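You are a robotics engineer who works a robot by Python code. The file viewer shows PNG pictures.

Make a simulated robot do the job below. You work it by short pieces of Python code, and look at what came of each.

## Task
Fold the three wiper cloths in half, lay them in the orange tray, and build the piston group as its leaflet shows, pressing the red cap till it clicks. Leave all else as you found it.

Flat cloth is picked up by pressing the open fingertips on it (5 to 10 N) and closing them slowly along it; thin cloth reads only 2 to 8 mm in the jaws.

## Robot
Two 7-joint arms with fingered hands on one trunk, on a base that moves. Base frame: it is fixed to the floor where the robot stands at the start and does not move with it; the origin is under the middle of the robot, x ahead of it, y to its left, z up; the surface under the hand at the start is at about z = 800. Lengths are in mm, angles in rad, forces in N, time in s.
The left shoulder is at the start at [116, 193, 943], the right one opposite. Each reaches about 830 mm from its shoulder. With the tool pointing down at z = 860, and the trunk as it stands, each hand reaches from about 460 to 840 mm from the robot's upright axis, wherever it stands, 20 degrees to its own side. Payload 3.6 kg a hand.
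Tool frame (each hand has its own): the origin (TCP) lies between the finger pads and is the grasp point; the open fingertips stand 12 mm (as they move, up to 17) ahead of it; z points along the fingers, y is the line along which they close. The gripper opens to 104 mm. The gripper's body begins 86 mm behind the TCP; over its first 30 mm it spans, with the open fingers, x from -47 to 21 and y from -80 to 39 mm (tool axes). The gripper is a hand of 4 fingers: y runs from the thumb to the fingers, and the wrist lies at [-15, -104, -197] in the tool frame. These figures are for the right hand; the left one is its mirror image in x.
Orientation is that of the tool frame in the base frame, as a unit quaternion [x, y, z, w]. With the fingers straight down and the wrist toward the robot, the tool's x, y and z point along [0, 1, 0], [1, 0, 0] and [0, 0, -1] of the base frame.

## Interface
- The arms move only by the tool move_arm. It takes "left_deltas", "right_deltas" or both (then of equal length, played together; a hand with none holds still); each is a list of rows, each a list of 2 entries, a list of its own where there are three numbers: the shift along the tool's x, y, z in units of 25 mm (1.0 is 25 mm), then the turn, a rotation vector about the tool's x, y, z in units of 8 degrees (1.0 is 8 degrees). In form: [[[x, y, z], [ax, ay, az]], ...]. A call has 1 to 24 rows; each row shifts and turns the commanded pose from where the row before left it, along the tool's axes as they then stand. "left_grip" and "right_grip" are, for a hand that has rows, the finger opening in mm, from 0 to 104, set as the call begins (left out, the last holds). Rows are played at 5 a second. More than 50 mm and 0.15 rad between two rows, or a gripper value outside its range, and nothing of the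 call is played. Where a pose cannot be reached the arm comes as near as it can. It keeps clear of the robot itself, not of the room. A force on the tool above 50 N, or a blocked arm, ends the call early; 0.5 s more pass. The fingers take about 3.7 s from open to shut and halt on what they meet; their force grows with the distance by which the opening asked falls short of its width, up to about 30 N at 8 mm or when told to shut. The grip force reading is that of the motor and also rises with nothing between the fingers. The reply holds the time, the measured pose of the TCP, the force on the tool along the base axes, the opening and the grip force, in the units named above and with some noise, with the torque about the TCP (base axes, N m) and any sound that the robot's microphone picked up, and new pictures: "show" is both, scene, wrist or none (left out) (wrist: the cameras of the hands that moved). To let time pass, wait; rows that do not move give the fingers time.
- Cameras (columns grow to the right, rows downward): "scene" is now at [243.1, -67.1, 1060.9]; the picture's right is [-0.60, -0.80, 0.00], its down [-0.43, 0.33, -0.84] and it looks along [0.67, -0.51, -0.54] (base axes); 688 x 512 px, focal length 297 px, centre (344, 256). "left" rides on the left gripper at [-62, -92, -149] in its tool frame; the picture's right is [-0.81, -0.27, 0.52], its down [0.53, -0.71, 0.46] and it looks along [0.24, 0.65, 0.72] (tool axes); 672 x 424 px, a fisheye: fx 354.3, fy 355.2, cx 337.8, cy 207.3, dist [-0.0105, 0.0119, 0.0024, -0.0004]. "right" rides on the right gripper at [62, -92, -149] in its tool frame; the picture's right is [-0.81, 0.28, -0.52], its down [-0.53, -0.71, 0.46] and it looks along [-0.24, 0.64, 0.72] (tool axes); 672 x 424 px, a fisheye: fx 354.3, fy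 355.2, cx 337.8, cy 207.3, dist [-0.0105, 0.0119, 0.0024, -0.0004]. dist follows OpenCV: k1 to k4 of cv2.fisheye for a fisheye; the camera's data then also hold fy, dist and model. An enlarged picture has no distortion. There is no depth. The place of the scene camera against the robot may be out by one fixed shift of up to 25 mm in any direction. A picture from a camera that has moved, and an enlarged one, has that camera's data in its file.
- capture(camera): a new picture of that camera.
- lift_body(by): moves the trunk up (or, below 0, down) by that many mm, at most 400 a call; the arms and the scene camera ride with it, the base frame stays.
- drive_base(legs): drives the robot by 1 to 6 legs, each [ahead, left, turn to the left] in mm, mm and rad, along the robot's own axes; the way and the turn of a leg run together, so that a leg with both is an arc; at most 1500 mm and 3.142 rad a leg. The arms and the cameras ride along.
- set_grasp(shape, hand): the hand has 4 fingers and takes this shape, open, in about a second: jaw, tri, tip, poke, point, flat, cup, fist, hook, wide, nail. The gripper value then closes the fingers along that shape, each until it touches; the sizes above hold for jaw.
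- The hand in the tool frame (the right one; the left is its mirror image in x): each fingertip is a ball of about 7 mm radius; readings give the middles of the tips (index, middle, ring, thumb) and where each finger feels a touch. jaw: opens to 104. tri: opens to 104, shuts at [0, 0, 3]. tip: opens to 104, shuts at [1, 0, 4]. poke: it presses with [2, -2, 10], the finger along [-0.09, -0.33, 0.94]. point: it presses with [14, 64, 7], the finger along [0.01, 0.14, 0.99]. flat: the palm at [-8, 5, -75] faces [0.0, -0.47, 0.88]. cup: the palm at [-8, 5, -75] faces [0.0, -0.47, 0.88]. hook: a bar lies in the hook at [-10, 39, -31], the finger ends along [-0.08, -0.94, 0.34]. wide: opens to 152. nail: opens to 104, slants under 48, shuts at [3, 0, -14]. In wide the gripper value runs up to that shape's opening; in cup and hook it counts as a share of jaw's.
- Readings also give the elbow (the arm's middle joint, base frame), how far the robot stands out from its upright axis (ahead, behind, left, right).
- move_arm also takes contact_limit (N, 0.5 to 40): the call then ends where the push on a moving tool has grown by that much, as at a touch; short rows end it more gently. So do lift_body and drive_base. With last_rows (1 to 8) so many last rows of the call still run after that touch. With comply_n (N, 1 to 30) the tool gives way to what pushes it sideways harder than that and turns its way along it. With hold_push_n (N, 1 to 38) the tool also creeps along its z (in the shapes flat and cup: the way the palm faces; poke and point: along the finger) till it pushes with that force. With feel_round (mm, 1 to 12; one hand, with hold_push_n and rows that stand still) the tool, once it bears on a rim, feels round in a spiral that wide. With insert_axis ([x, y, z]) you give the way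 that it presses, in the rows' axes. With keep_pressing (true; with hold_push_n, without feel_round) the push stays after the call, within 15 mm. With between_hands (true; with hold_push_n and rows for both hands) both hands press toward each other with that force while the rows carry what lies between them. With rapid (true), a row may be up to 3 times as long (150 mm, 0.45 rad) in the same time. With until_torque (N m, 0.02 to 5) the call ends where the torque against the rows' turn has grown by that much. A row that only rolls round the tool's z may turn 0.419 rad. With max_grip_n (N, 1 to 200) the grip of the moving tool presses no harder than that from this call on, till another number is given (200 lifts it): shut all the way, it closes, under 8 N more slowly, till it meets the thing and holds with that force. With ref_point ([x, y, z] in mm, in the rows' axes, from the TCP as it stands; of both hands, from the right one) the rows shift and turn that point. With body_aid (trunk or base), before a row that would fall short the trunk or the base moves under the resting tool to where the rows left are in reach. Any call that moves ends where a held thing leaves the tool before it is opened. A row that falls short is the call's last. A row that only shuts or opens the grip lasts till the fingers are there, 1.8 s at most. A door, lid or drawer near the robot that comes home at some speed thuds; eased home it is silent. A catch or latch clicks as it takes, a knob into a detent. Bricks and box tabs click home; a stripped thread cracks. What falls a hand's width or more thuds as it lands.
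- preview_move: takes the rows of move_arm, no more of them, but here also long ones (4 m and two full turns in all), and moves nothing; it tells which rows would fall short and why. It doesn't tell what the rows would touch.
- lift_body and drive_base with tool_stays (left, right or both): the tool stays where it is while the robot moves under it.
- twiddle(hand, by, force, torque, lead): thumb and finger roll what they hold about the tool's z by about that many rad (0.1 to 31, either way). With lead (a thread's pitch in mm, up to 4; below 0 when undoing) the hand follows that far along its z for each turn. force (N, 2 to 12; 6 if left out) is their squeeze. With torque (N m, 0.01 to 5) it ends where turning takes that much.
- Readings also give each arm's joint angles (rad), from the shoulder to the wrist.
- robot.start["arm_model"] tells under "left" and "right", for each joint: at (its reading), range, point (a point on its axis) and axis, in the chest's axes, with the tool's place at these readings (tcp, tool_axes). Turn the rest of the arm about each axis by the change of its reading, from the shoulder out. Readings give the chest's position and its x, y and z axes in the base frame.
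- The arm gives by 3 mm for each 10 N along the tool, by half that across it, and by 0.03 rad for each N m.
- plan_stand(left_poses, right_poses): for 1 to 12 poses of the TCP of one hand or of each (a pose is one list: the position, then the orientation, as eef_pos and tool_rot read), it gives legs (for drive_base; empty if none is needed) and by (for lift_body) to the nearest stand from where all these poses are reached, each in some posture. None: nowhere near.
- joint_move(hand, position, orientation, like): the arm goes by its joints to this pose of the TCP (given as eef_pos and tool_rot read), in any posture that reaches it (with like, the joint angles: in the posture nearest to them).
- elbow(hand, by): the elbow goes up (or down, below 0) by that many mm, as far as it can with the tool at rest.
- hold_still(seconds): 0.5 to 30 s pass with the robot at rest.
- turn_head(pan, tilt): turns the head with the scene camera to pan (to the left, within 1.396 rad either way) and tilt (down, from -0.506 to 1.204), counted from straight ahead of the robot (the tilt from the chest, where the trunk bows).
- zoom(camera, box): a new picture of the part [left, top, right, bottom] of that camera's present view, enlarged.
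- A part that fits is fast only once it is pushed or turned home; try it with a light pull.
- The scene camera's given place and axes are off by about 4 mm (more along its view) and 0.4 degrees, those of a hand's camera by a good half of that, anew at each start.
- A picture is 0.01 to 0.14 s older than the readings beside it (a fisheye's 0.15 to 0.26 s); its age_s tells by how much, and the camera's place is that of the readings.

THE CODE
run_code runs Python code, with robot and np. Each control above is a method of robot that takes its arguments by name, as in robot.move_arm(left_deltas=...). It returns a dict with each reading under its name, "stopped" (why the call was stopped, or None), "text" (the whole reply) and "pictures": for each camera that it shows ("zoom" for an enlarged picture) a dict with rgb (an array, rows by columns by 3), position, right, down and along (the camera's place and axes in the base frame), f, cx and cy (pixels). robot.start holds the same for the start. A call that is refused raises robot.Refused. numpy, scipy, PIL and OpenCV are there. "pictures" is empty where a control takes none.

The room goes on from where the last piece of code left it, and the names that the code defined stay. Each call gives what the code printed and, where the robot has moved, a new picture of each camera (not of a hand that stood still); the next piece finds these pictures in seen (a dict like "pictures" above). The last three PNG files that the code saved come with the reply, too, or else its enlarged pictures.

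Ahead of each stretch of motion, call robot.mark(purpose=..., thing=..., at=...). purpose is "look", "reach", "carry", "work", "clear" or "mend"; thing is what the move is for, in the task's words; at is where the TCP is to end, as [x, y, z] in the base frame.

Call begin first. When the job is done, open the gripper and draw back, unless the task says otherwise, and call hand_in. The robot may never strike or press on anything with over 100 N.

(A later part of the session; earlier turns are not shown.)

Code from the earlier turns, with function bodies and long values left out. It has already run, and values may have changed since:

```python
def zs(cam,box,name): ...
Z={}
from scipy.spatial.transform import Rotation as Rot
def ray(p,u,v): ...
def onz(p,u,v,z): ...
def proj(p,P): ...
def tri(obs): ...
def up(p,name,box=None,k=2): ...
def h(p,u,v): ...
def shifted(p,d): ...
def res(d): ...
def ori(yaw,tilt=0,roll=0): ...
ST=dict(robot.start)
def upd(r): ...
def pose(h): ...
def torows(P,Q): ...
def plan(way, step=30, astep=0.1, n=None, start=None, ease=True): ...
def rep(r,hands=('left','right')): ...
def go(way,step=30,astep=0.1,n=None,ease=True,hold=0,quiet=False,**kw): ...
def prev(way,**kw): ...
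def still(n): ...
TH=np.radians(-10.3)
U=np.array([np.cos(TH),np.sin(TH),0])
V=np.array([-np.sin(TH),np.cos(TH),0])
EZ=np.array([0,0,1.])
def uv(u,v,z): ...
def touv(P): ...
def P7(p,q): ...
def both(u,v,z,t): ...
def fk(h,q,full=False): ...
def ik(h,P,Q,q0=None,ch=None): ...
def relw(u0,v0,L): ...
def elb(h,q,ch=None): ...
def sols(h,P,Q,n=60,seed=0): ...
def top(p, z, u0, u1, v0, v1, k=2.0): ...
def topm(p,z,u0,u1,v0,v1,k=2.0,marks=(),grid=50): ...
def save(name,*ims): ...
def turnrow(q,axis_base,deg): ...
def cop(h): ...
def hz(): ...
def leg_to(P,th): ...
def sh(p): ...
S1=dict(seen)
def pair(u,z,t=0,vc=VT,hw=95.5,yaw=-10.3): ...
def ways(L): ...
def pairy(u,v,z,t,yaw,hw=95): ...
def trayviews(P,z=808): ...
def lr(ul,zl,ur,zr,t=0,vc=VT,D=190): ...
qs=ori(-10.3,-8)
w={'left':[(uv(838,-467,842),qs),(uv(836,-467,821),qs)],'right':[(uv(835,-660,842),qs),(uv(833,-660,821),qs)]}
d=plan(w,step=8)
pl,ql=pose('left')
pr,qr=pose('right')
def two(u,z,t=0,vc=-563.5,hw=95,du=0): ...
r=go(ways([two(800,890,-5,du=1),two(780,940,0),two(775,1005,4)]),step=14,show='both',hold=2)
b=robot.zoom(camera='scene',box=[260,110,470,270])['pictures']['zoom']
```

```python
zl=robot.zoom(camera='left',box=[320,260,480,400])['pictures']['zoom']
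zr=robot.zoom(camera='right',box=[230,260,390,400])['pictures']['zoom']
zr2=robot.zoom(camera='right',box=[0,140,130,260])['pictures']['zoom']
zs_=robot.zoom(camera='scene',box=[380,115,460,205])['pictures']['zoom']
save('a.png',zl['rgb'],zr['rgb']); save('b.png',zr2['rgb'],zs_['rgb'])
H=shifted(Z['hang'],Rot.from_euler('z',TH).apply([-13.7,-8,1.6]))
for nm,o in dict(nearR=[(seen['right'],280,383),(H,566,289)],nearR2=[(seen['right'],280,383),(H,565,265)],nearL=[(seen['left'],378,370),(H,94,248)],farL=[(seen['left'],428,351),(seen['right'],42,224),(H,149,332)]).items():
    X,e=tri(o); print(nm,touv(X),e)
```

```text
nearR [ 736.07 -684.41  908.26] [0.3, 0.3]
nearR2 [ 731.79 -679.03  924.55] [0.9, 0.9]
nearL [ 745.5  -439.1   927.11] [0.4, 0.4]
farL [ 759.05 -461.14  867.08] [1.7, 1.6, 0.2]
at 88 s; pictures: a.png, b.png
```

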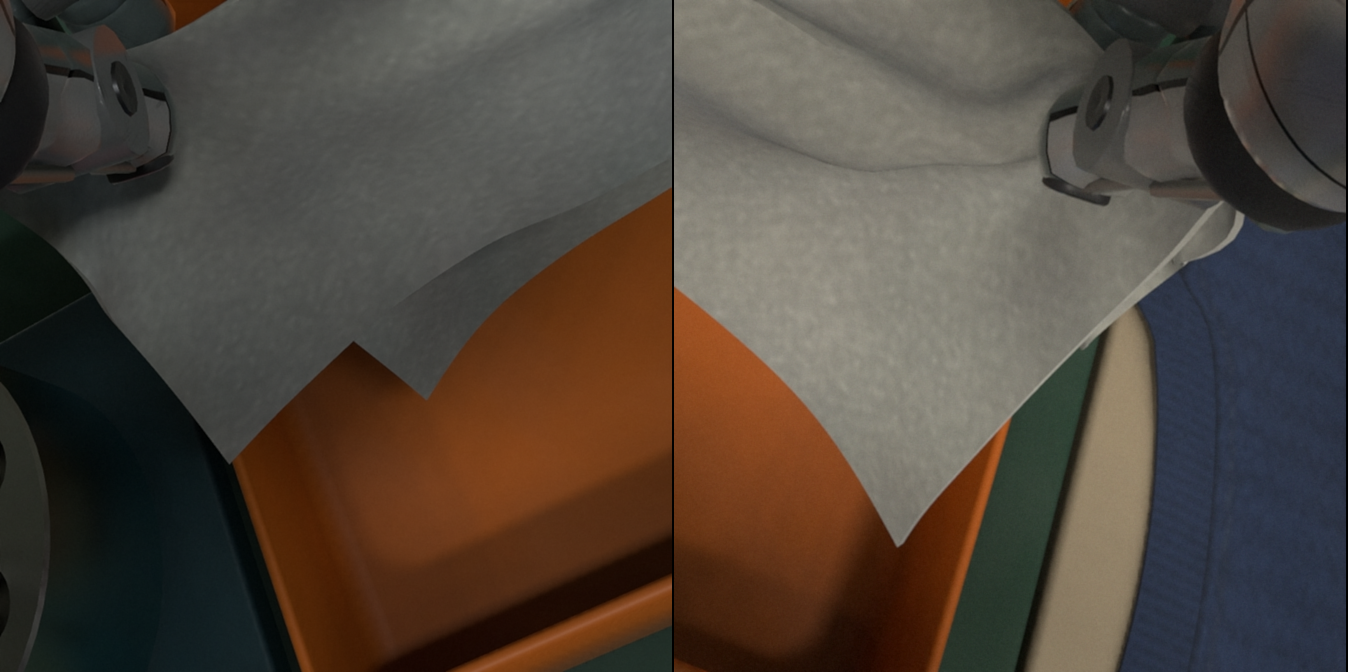

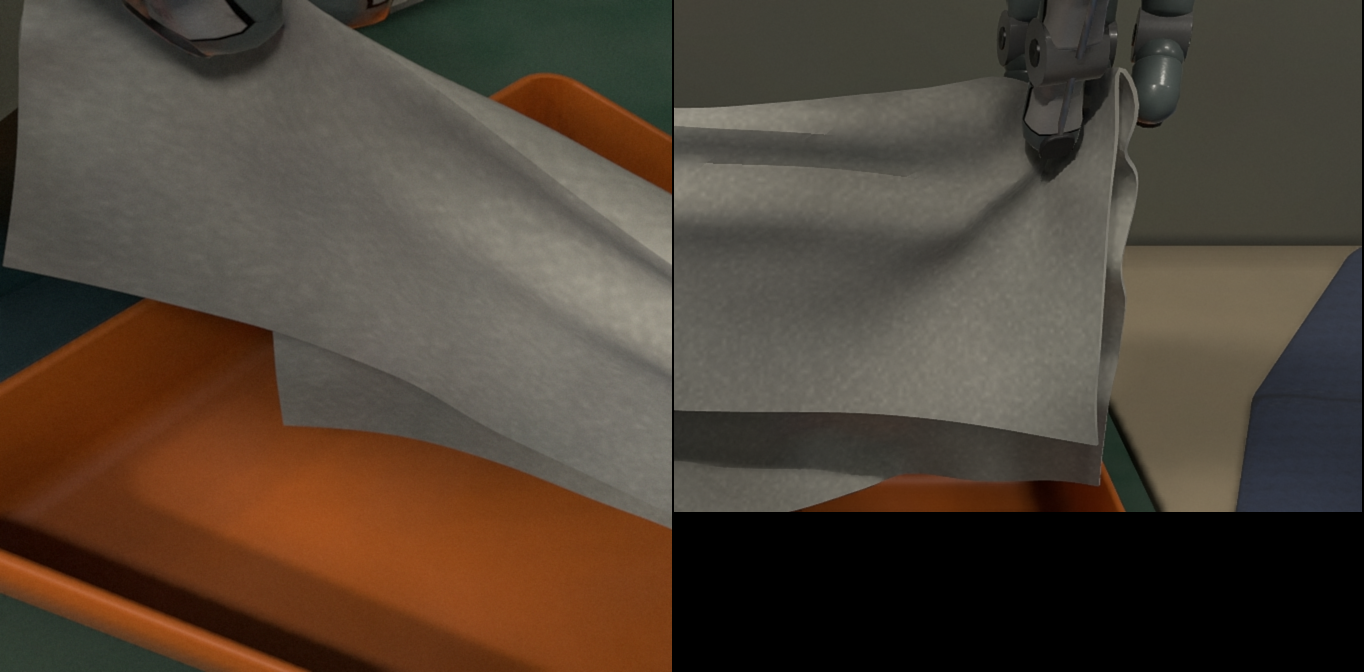

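```python
VC=-566
def lr2(ul,zl,ur,zr,t=0,vc=None,D=190):
    vc=VC if vc is None else vc
    hw=np.sqrt(D**2-(ul-ur)**2-(zl-zr)**2)/2; yaw=-10.3-np.degrees(np.arcsin((ul-ur)/D))*0.6
    return (uv(ul,vc+hw,zl),ori(yaw,t)),(uv(ur,vc-hw,zr),ori(yaw,t))
robot.mark(purpose='carry',thing='white wiper cloth',at=[float(x) for x in uv(856,-660,838)])
L=[lr2(752,975,738,968,2),lr2(748,940,731,927),lr2(762,916,752,908),lr2(798,895,796,892),lr2(830,868,831,868),lr2(853,840,856,840)]
r=go(ways(L),step=13,show='both')
trayviews(r['pictures'])
b=robot.zoom(camera='scene',box=[290,170,450,260])['pictures']['zoom']; save('b.png',b['rgb'])
```

```text
t 92.8 stopped: None
  left [755.8, -616.6, 840.3] F [-0.7, -0.6, 0.0] w 0.0 gf 12.5
  right [724.6, -804.5, 840.0] F [0.2, 0.1, 0.5] w 0.0 gf 11.8
   > left joints allow a turn about the tool's z of: [0.524, -0.524]
   > right joints allow a turn about the tool's z of: [0.698, -0.524]
at 93 s; pictures: scene, right, left, a.png, b.png
```

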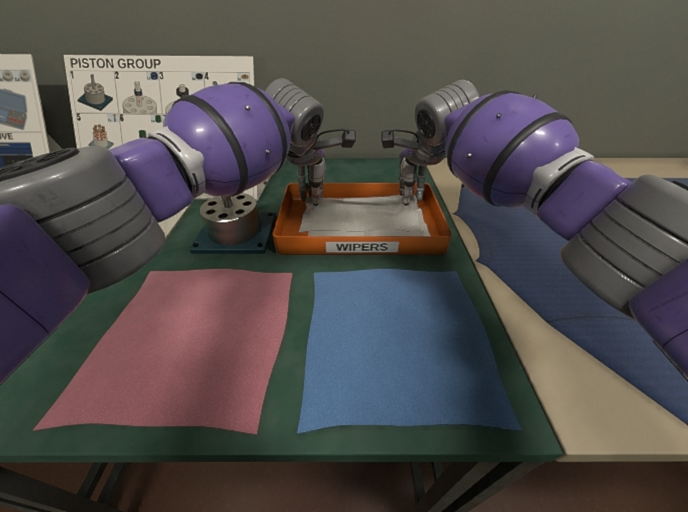

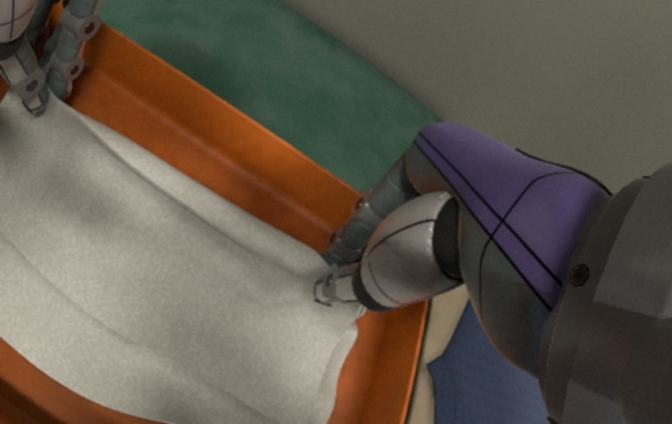

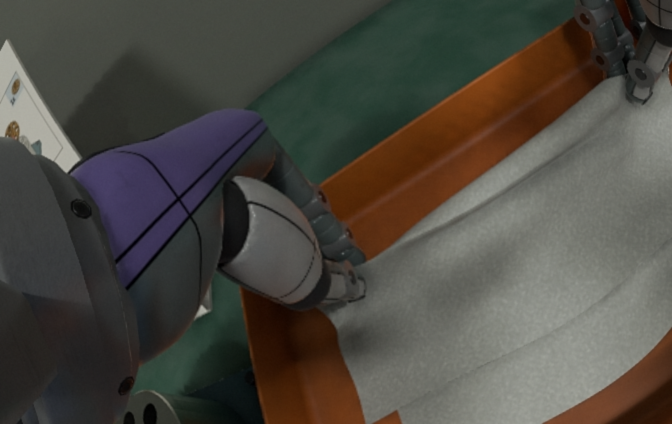

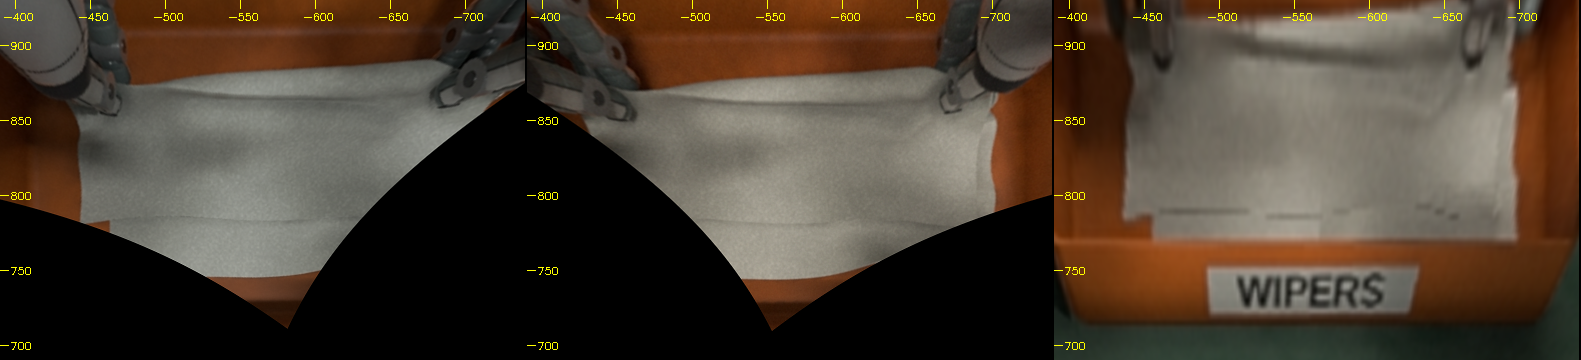

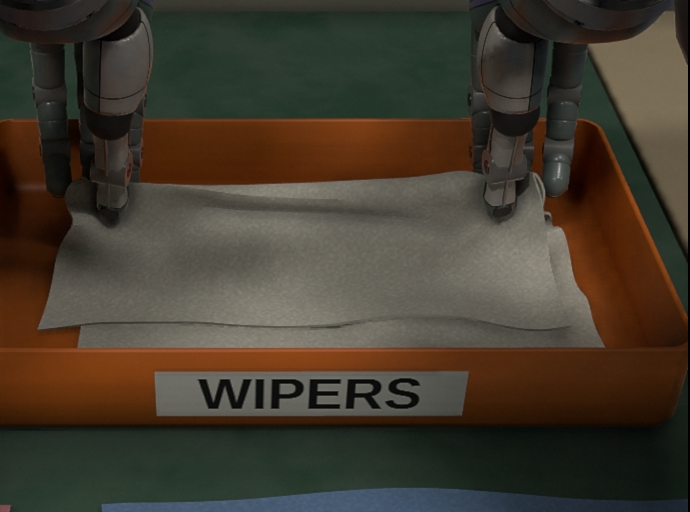

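```python
robot.mark(purpose='work',thing='white wiper cloth',at=[float(x) for x in uv(780,-670,902)])
L=[lr2(835,872,840,874,vc=-569),lr2(800,894,808,899,vc=-573),lr2(768,896,782,902,vc=-576)]
r=go(ways(L),step=13,show='both')
trayviews(r['pictures'])
a=robot.zoom(camera='right',box=[0,120,380,424])['pictures']['zoom']
b=robot.zoom(camera='left',box=[292,120,672,424])['pictures']['zoom']; save('b.png',a['rgb'],b['rgb'])
```

```text
t 95.4 stopped: None
  left [669.8, -610.2, 895.5] F [-0.3, -0.6, -0.3] w 0.0 gf 12.0
  right [649.8, -798.7, 901.9] F [0.3, 0.2, 0.1] w 0.0 gf 12.3
   > left joints allow a turn about the tool's z of: [1.571, -1.222]
   > right joints allow a turn about the tool's z of: [1.396, -1.222]
at 96 s; pictures: scene, right, left, a.png, b.png
```

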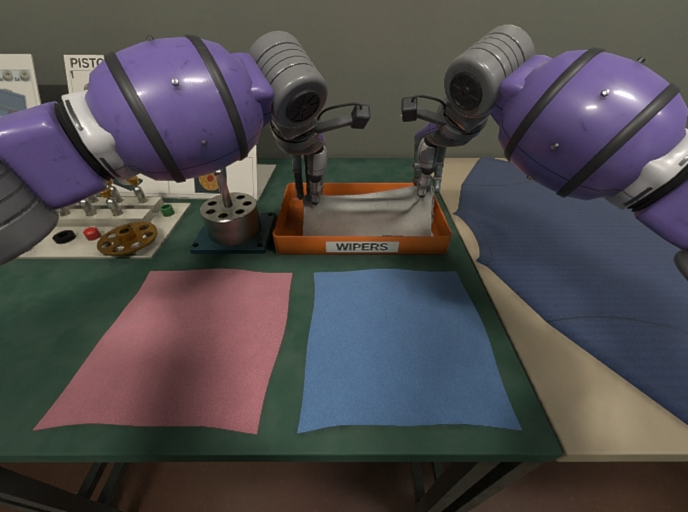

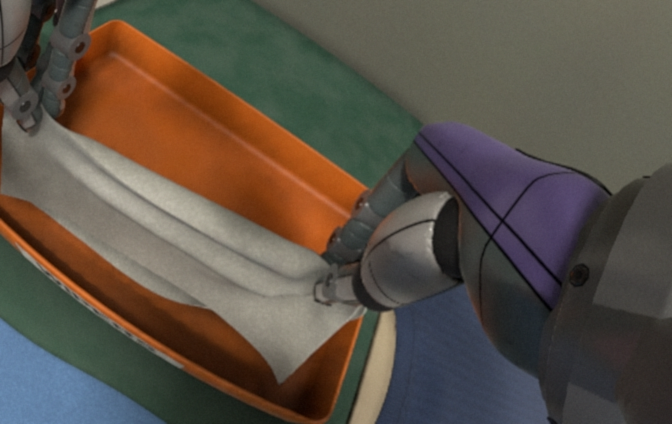

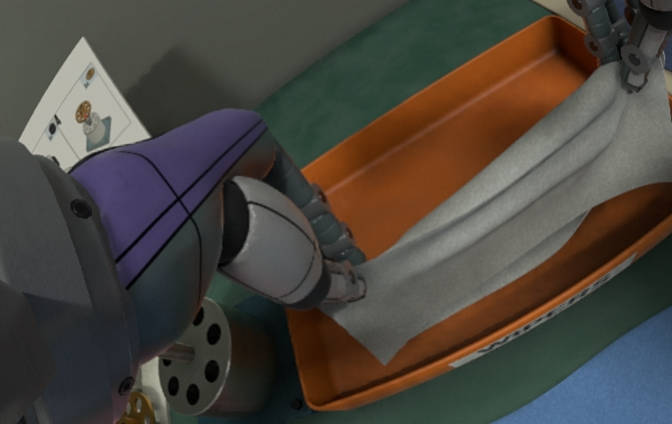

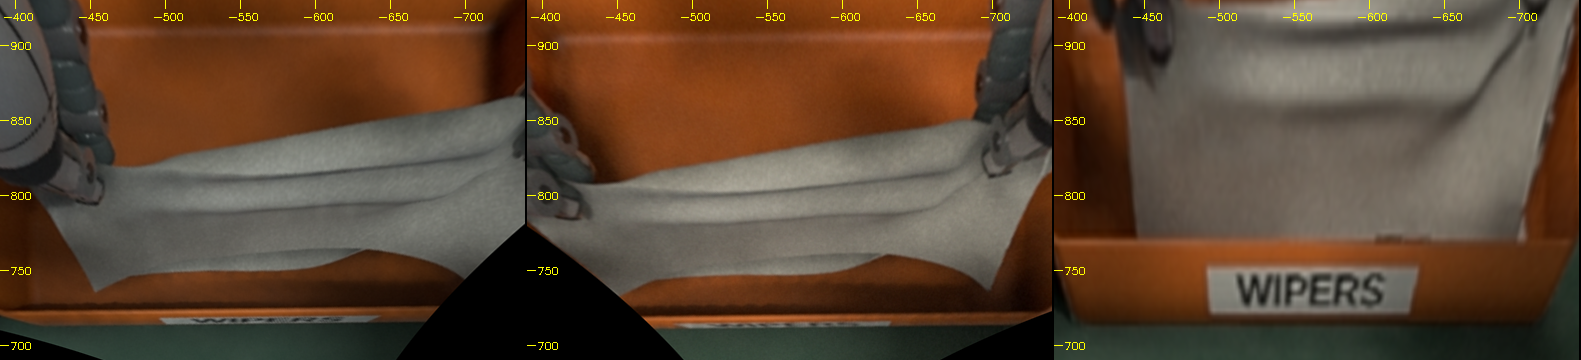

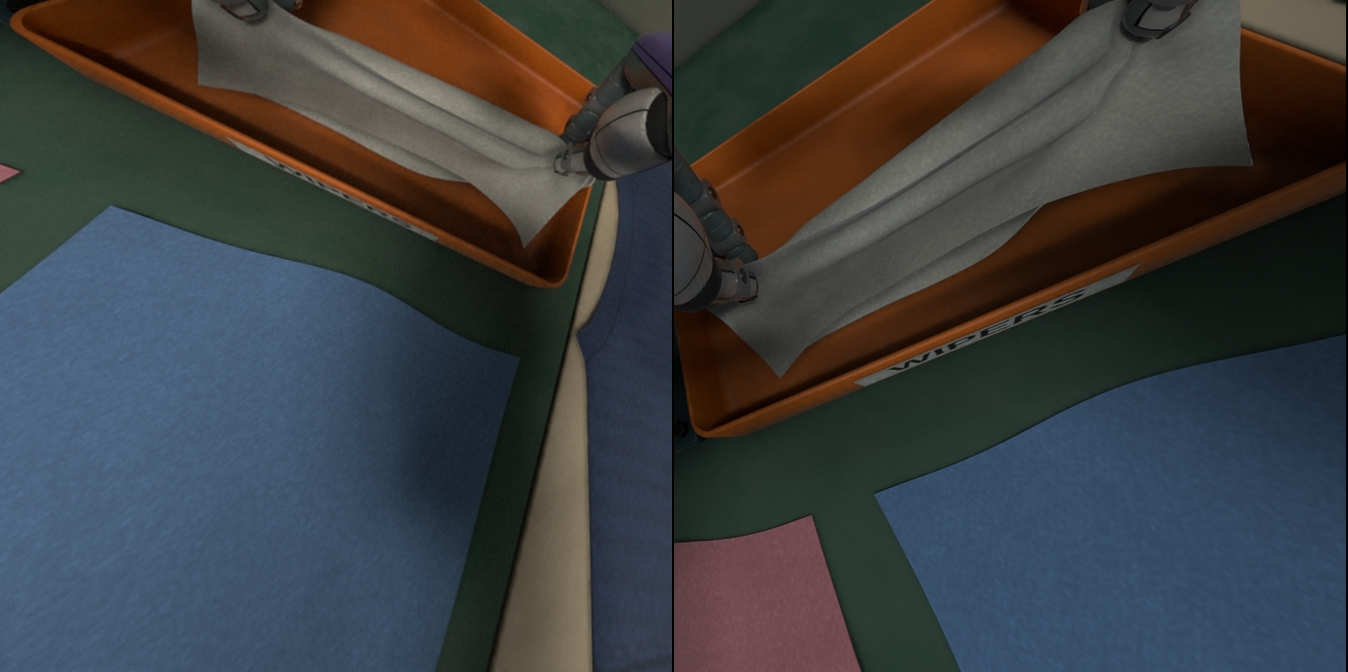

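```python
robot.mark(purpose='work',thing='white wiper cloth',at=[float(x) for x in uv(844,-670,827)])
L=[lr2(779,880,797,886,vc=-576),lr2(802,855,824,859,vc=-576),lr2(822,828,843,828,vc=-575)]
r=go(ways(L),step=12,show='both')
trayviews(r['pictures'])
b=robot.zoom(camera='scene',box=[290,170,450,260])['pictures']['zoom']; save('b.png',b['rgb'])
```

```text
t 98.2 stopped: None
  left [722.5, -620.2, 828.5] F [-0.6, -0.3, -0.1] w 0.0 gf 11.6
  right [708.9, -809.5, 828.5] F [0.4, 0.3, 0.5] w 0.0 gf 12.1
   > left joints allow a turn about the tool's z of: [1.047, -0.698]
   > right joints allow a turn about the tool's z of: [0.873, -0.698]
at 98 s; pictures: scene, right, left, a.png, b.png
```

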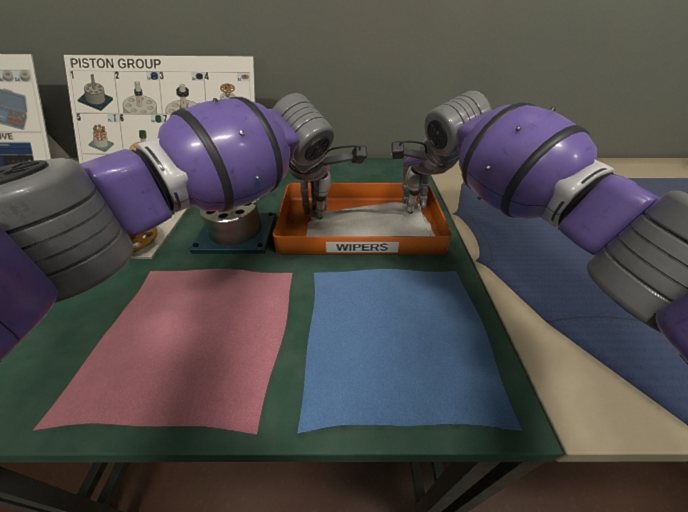

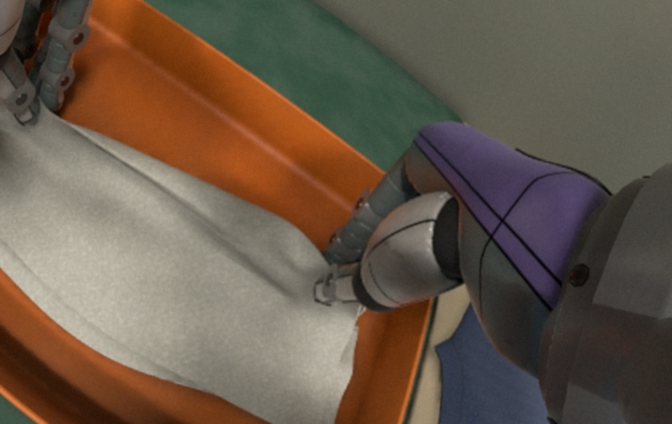

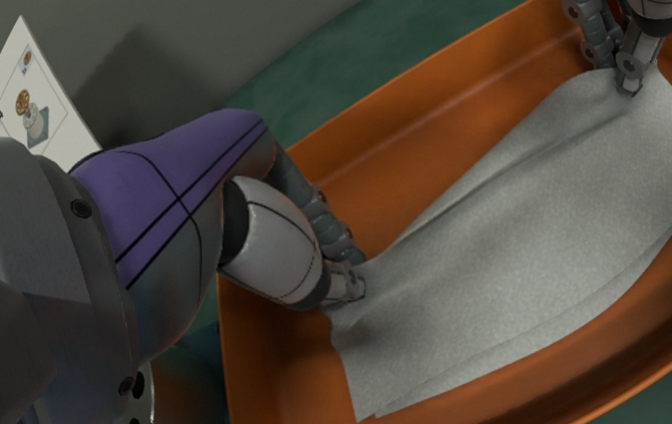

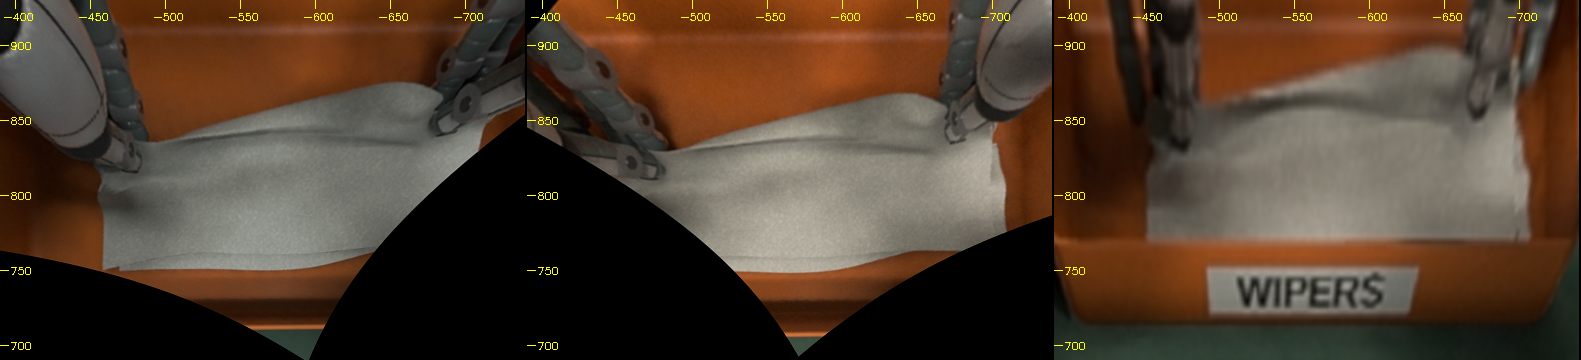

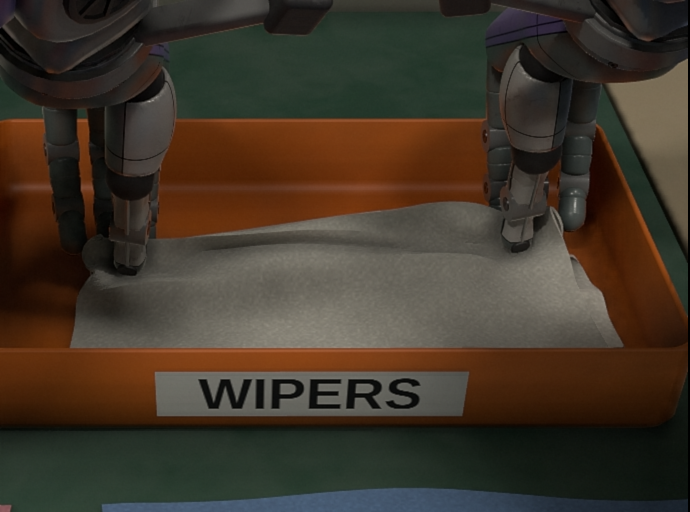

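```python
robot.mark(purpose='mend',thing='white wiper cloth',at=[float(x) for x in uv(852,-668,828)])
L=[lr2(820,862,838,860,vc=-575),lr2(808,890,822,888,vc=-575)]
r=go(ways(L),step=14,quiet=True)
L=[lr2(824,873,836,874,vc=-575),lr2(838,850,848,851,vc=-574),lr2(843,829,852,829,vc=-574)]
r=go(ways(L),step=12,show='both')
trayviews(r['pictures'])
b=robot.zoom(camera='scene',box=[290,170,450,260])['pictures']['zoom']; save('b.png',b['rgb'])
```

```text
t 102.7 stopped: None
  left [743.9, -621.5, 828.5] F [-0.5, -0.2, -0.1] w 0.0 gf 12.4
  right [718.5, -809.6, 829.7] F [0.3, 0.1, 0.7] w 0.0 gf 11.8
   > left joints allow a turn about the tool's z of: [0.698, -0.524]
   > right joints allow a turn about the tool's z of: [0.698, -0.524]
at 103 s; pictures: scene, right, left, a.png, b.png
```

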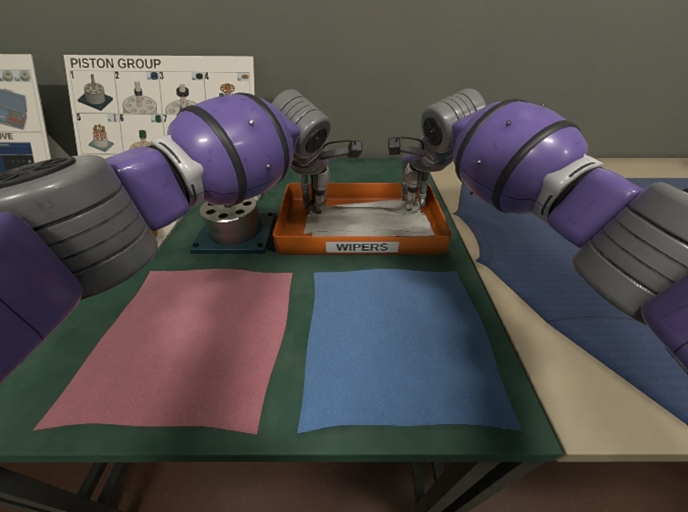

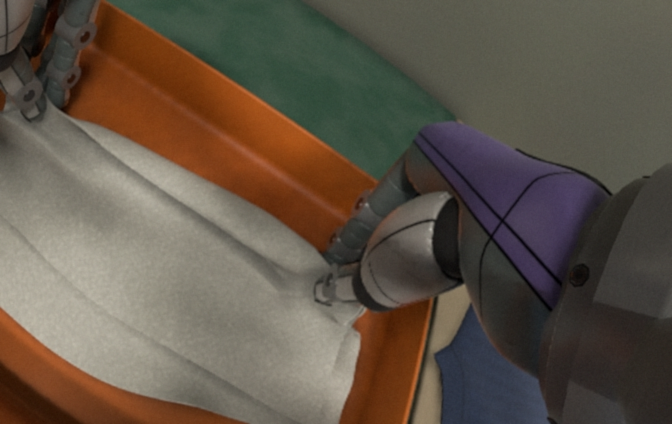

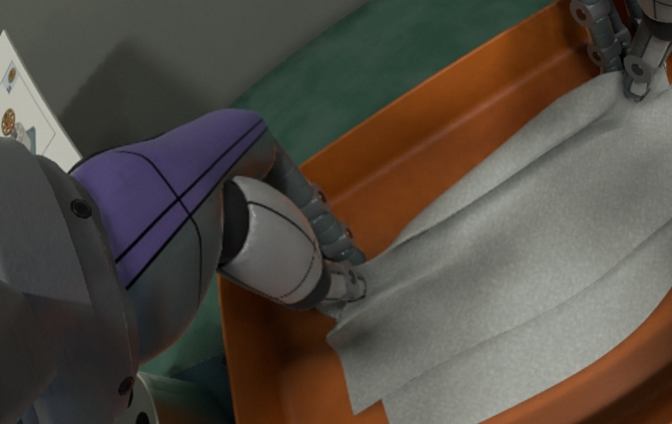

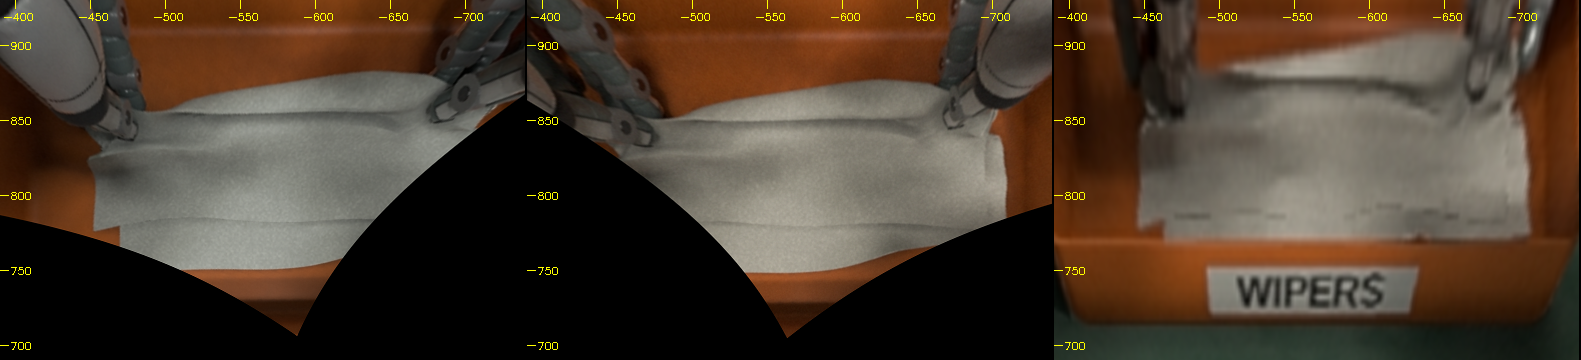

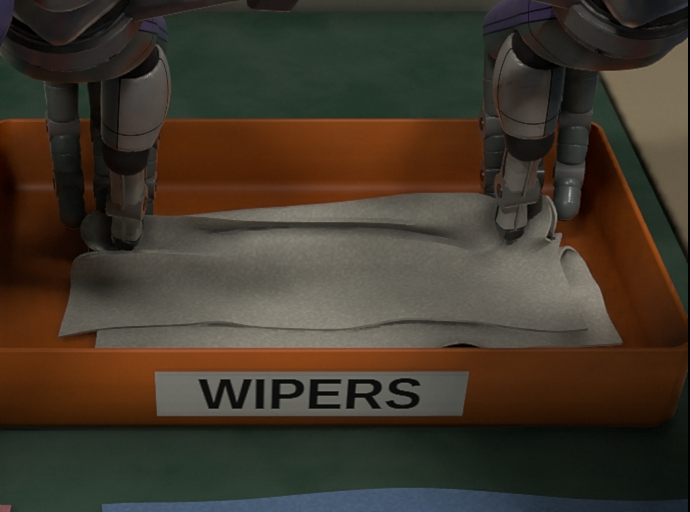

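```python
robot.mark(purpose='clear',thing='white wiper cloth',at=[float(x) for x in uv(835,-668,856)])
L=[lr2(848,828,855,829,vc=-574),lr2(858,830,862,831,vc=-574)]
r=go(ways(L),n=5,left_grip=26,right_grip=26,ease=False,quiet=True)
L=[lr2(858,846,860,847,vc=-574),lr2(832,860,834,860,vc=-574)]
r=go(ways(L),step=14,show='both')
trayviews(r['pictures'])
b=robot.zoom(camera='scene',box=[290,170,450,260])['pictures']['zoom']; save('b.png',b['rgb'])
```

```text
t 105.8 stopped: None
  left [733.3, -619.6, 859.9] F [-0.6, -0.5, 0.1] w 27.0 gf 0.0
  right [701.6, -807.7, 859.2] F [0.2, 0.1, -0.1] w 24.9 gf 0.0
   > left joints allow a turn about the tool's z of: [0.873, -0.698]
   > right joints allow a turn about the tool's z of: [0.873, -0.873]
at 106 s; pictures: scene, right, left, a.png, b.png
```

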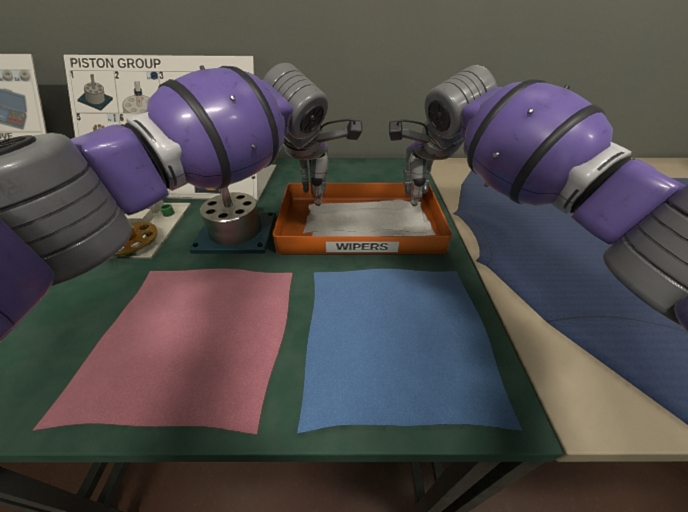

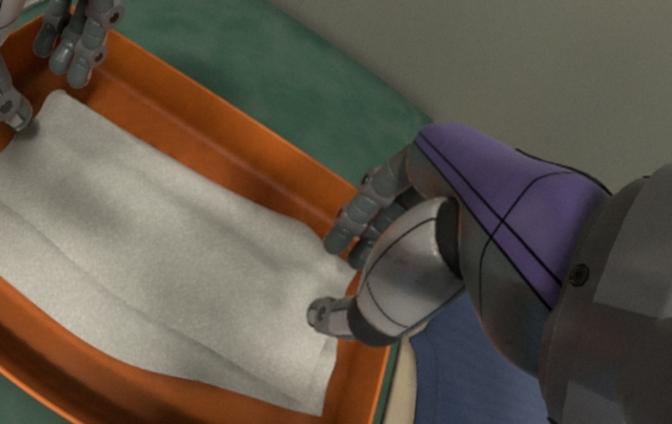

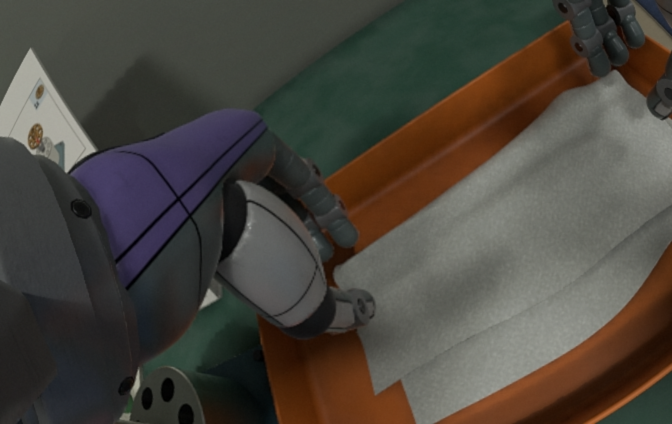

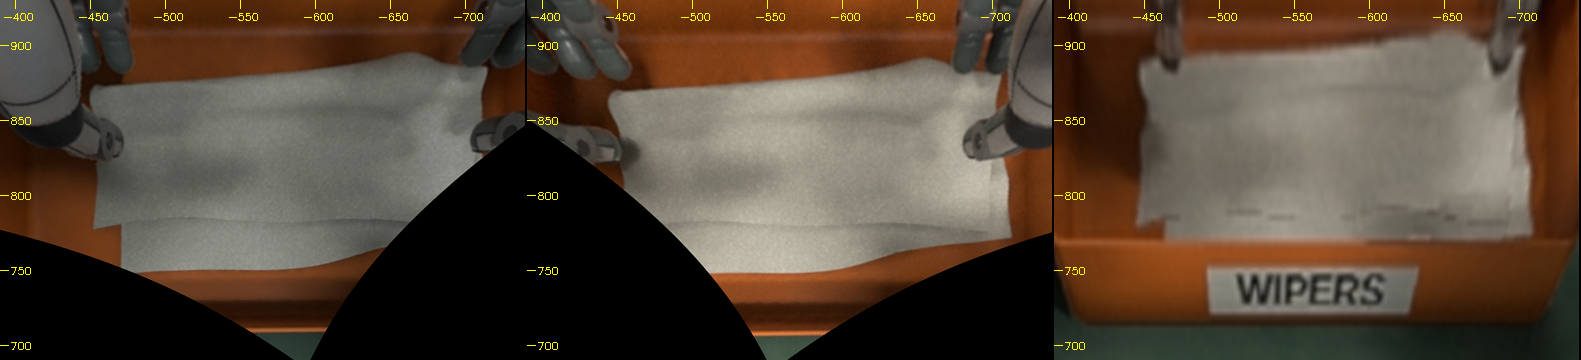

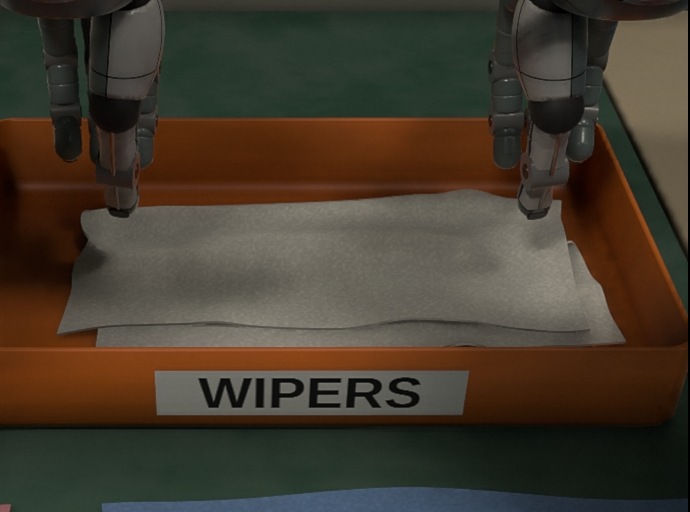

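```python
robot.mark(purpose='reach',thing='pink wiper cloth',at=[float(x) for x in uv(546,-413,840)])
def pair2(u,vc,z,tl=1.0,tr=0.6,hw=95,du=0,yaw=-10.3): return (uv(u+du,vc+hw,z),ori(yaw,tl)),(uv(u-du,vc-hw,z),ori(yaw,tr))
L=[pair2(795,-565,892),pair2(680,-485,900),pair2(575,-350,880),pair2(548,-318,846,du=1.5,yaw=-11.3)]
d=plan(ways(L),step=30); print(robot.preview_move(**d)['text'].split('\n')[0])
r=go(ways(L),step=30,left_grip=64,right_grip=64,show='both')
P=r['pictures']
def sh(p):
    hh=ST['robot x, y, heading'][2]
    return shifted(p,Rot.from_euler('z',hh).apply([-15,-8,0.5]))
save('a.png',*[topm(p,803,390,710,-480,-150,1.6,[pose('left')[0],pose('right')[0]]) for p in (P['left'],P['right'],sh(S1['scene']))])
```

```text
every row is in reach
t 109.5 stopped: None
  left [502.2, -316.9, 845.1] F [-0.5, -0.2, -0.1] w 63.5 gf 0.0
  right [462.5, -504.7, 847.8] F [0.1, 0.0, -0.1] w 62.9 gf 0.1
   > left joints allow a turn about the tool's z of: [3.665, -2.094]
   > right joints allow a turn about the tool's z of: [1.571, -3.665]
at 109 s; pictures: scene, right, left, a.png
```

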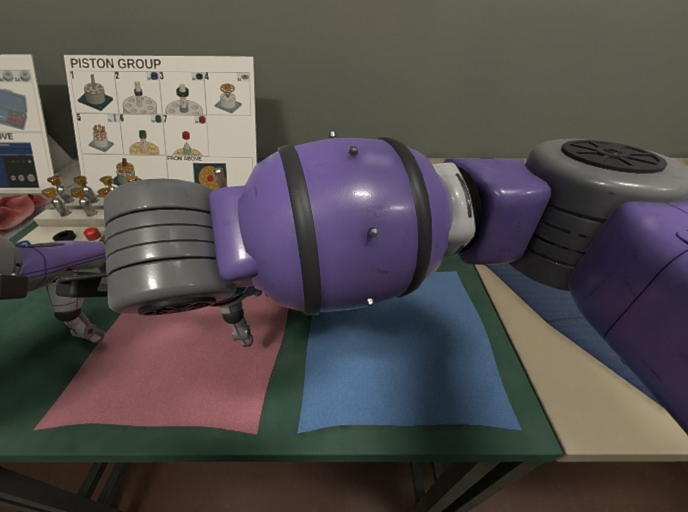

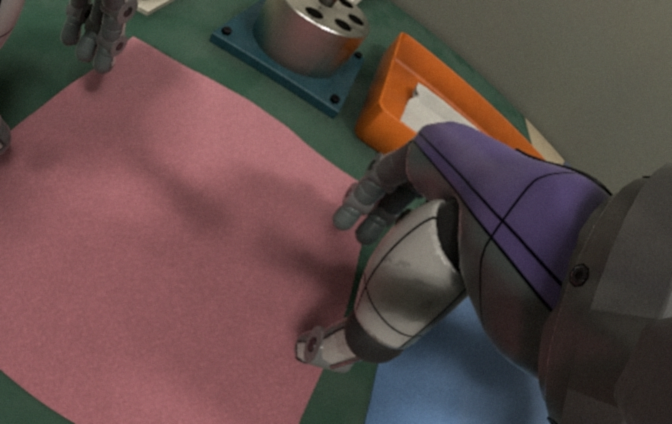

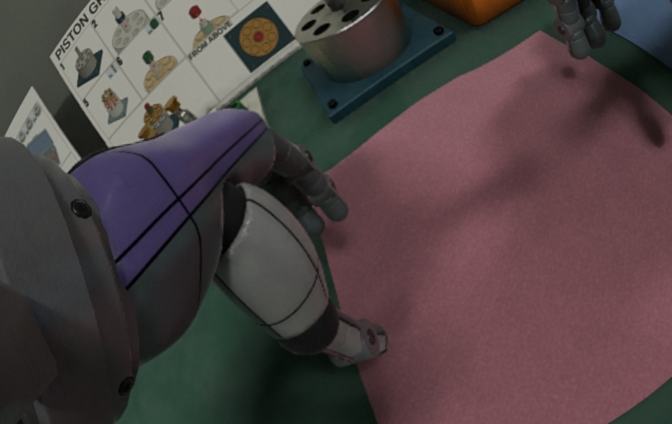

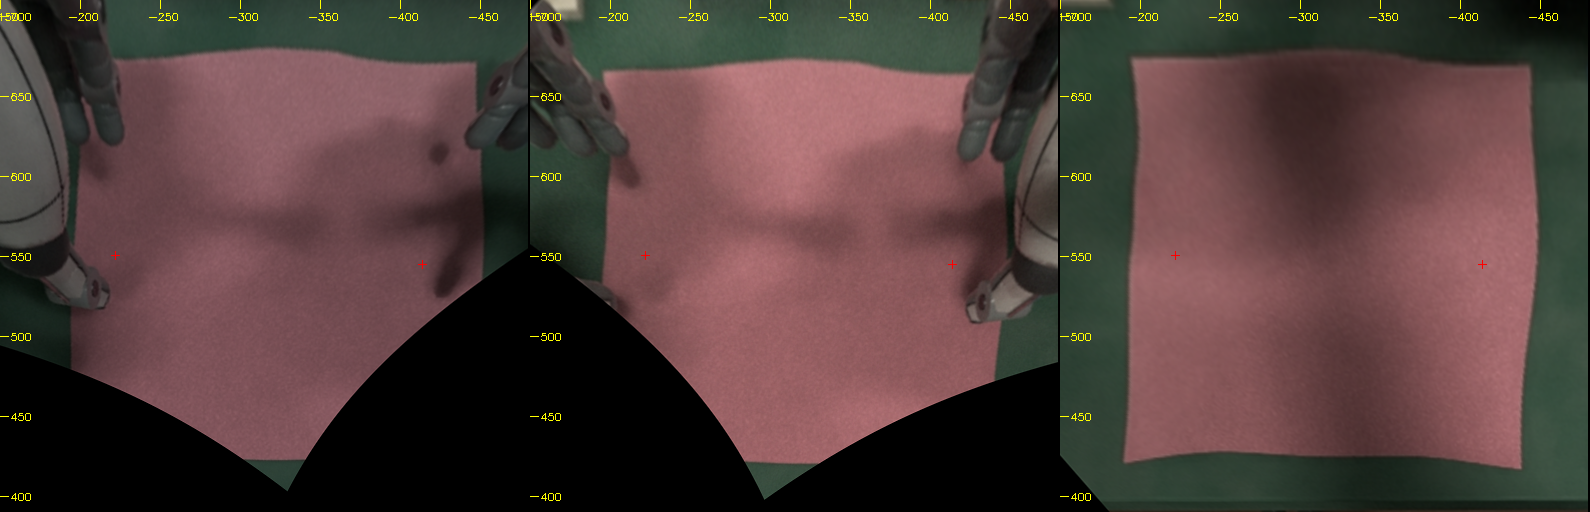

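```python
L=[pair2(550,-321,817,tl=0.9,tr=0.4,du=1.8,yaw=-11.3)]
r=go(ways(L),step=10,quiet=True)
r=upd(robot.move_arm(left_deltas=still(5),right_deltas=still(5),hold_push_n=7)); rep(r); print(cop('left'),cop('right'),ST['left_tool_rot'],ST['right_tool_rot'])
```

```text
t 112.6 stopped: None
  left [502.7, -321.3, 812.3] F [-0.2, -0.2, 7.6] w 66.4 gf 3.9
  right [464.6, -506.6, 812.0] F [0.5, -0.4, 6.8] w 63.8 gf 0.0
   > left_mean force: [-0.09, -0.03, 4.99]
   > right_mean force: [0.32, -0.04, 4.45]
   > left joints allow a turn about the tool's z of: [3.84, -1.92]
   > right joints allow a turn about the tool's z of: [1.571, -3.84]
(array([  9., -31.]), np.float64(7.6)) (array([ -3., -29.]), np.float64(6.8)) [0.773, 0.635, 0.005, 0.003] [0.773, 0.635, 0.002, 0.003]
at 113 s; pictures: scene, right, left
```

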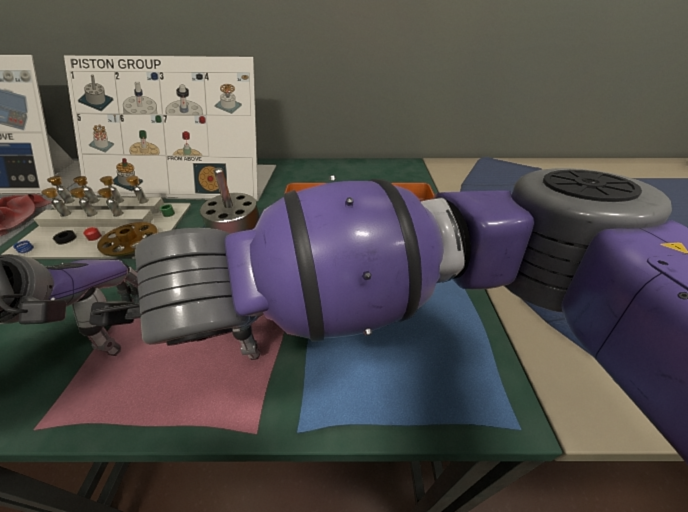

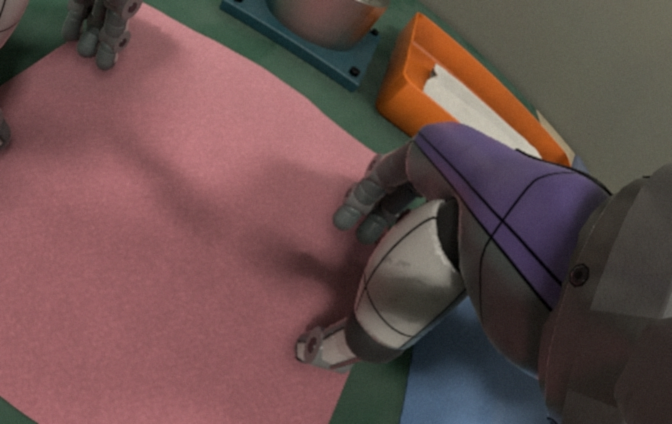

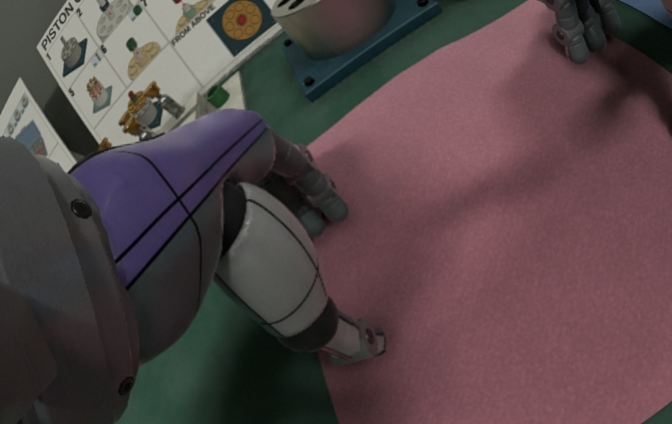

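```python
robot.mark(purpose='work',thing='pink wiper cloth',at=[float(x) for x in uv(548,-416,812)])
r=upd(robot.move_arm(left_deltas=[turnrow(pose('left')[1],V,0.55)]+still(1),right_deltas=[turnrow(pose('right')[1],V,0.5)]+still(1),hold_push_n=7)); print(cop('left'),cop('right'))
r=upd(robot.move_arm(left_deltas=still(2),right_deltas=still(2),left_grip=26,right_grip=26,hold_push_n=6,max_grip_n=7.5,show='both')); rep(r); print(cop('left'),cop('right'),ST['left_fingertips'],ST['right_fingertips'])
hz(); P=r['pictures']
def clothviews(P,vc):
    save('a.png',*[topm(p,803,390,710,vc-165,vc+165,1.6,[pose('left')[0],pose('right')[0]]) for p in (P['left'],P['right'],sh(P['scene']))])
clothviews(P,-320)
```

```text
(array([14.,  2.]), np.float64(6.1)) (array([-13.,  12.]), np.float64(6.8))
t 115.2 stopped: None
  left [505.1, -321.1, 811.5] F [2.8, -0.8, 4.8] w 25.5 gf 5.0
  right [466.3, -507.4, 811.5] F [2.6, 0.1, 4.4] w 32.5 gf 7.5
   > left_mean force: [2.55, -0.66, 5.04]
   > right_mean force: [0.49, 0.32, 4.48]
   > left joints allow a turn about the tool's z of: [3.665, -1.92]
   > right joints allow a turn about the tool's z of: [1.571, -3.665]
(array([ 2., 42.]), np.float64(4.8)) (array([-5., 24.]), np.float64(4.4)) [[-5.8, 21.3, 2.3], [10.9, 18.8, 2.5], [28.6, 15.9, 0.2], [-0.8, -13.2, 0.8]] [[6.7, 12.7, 2.7], [-11.1, 28.6, 3.5], [-28.3, 17.2, 0.7], [0.9, -18.5, 1.7]]
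at 115 s; pictures: scene, right, left, b.png, a.png
```

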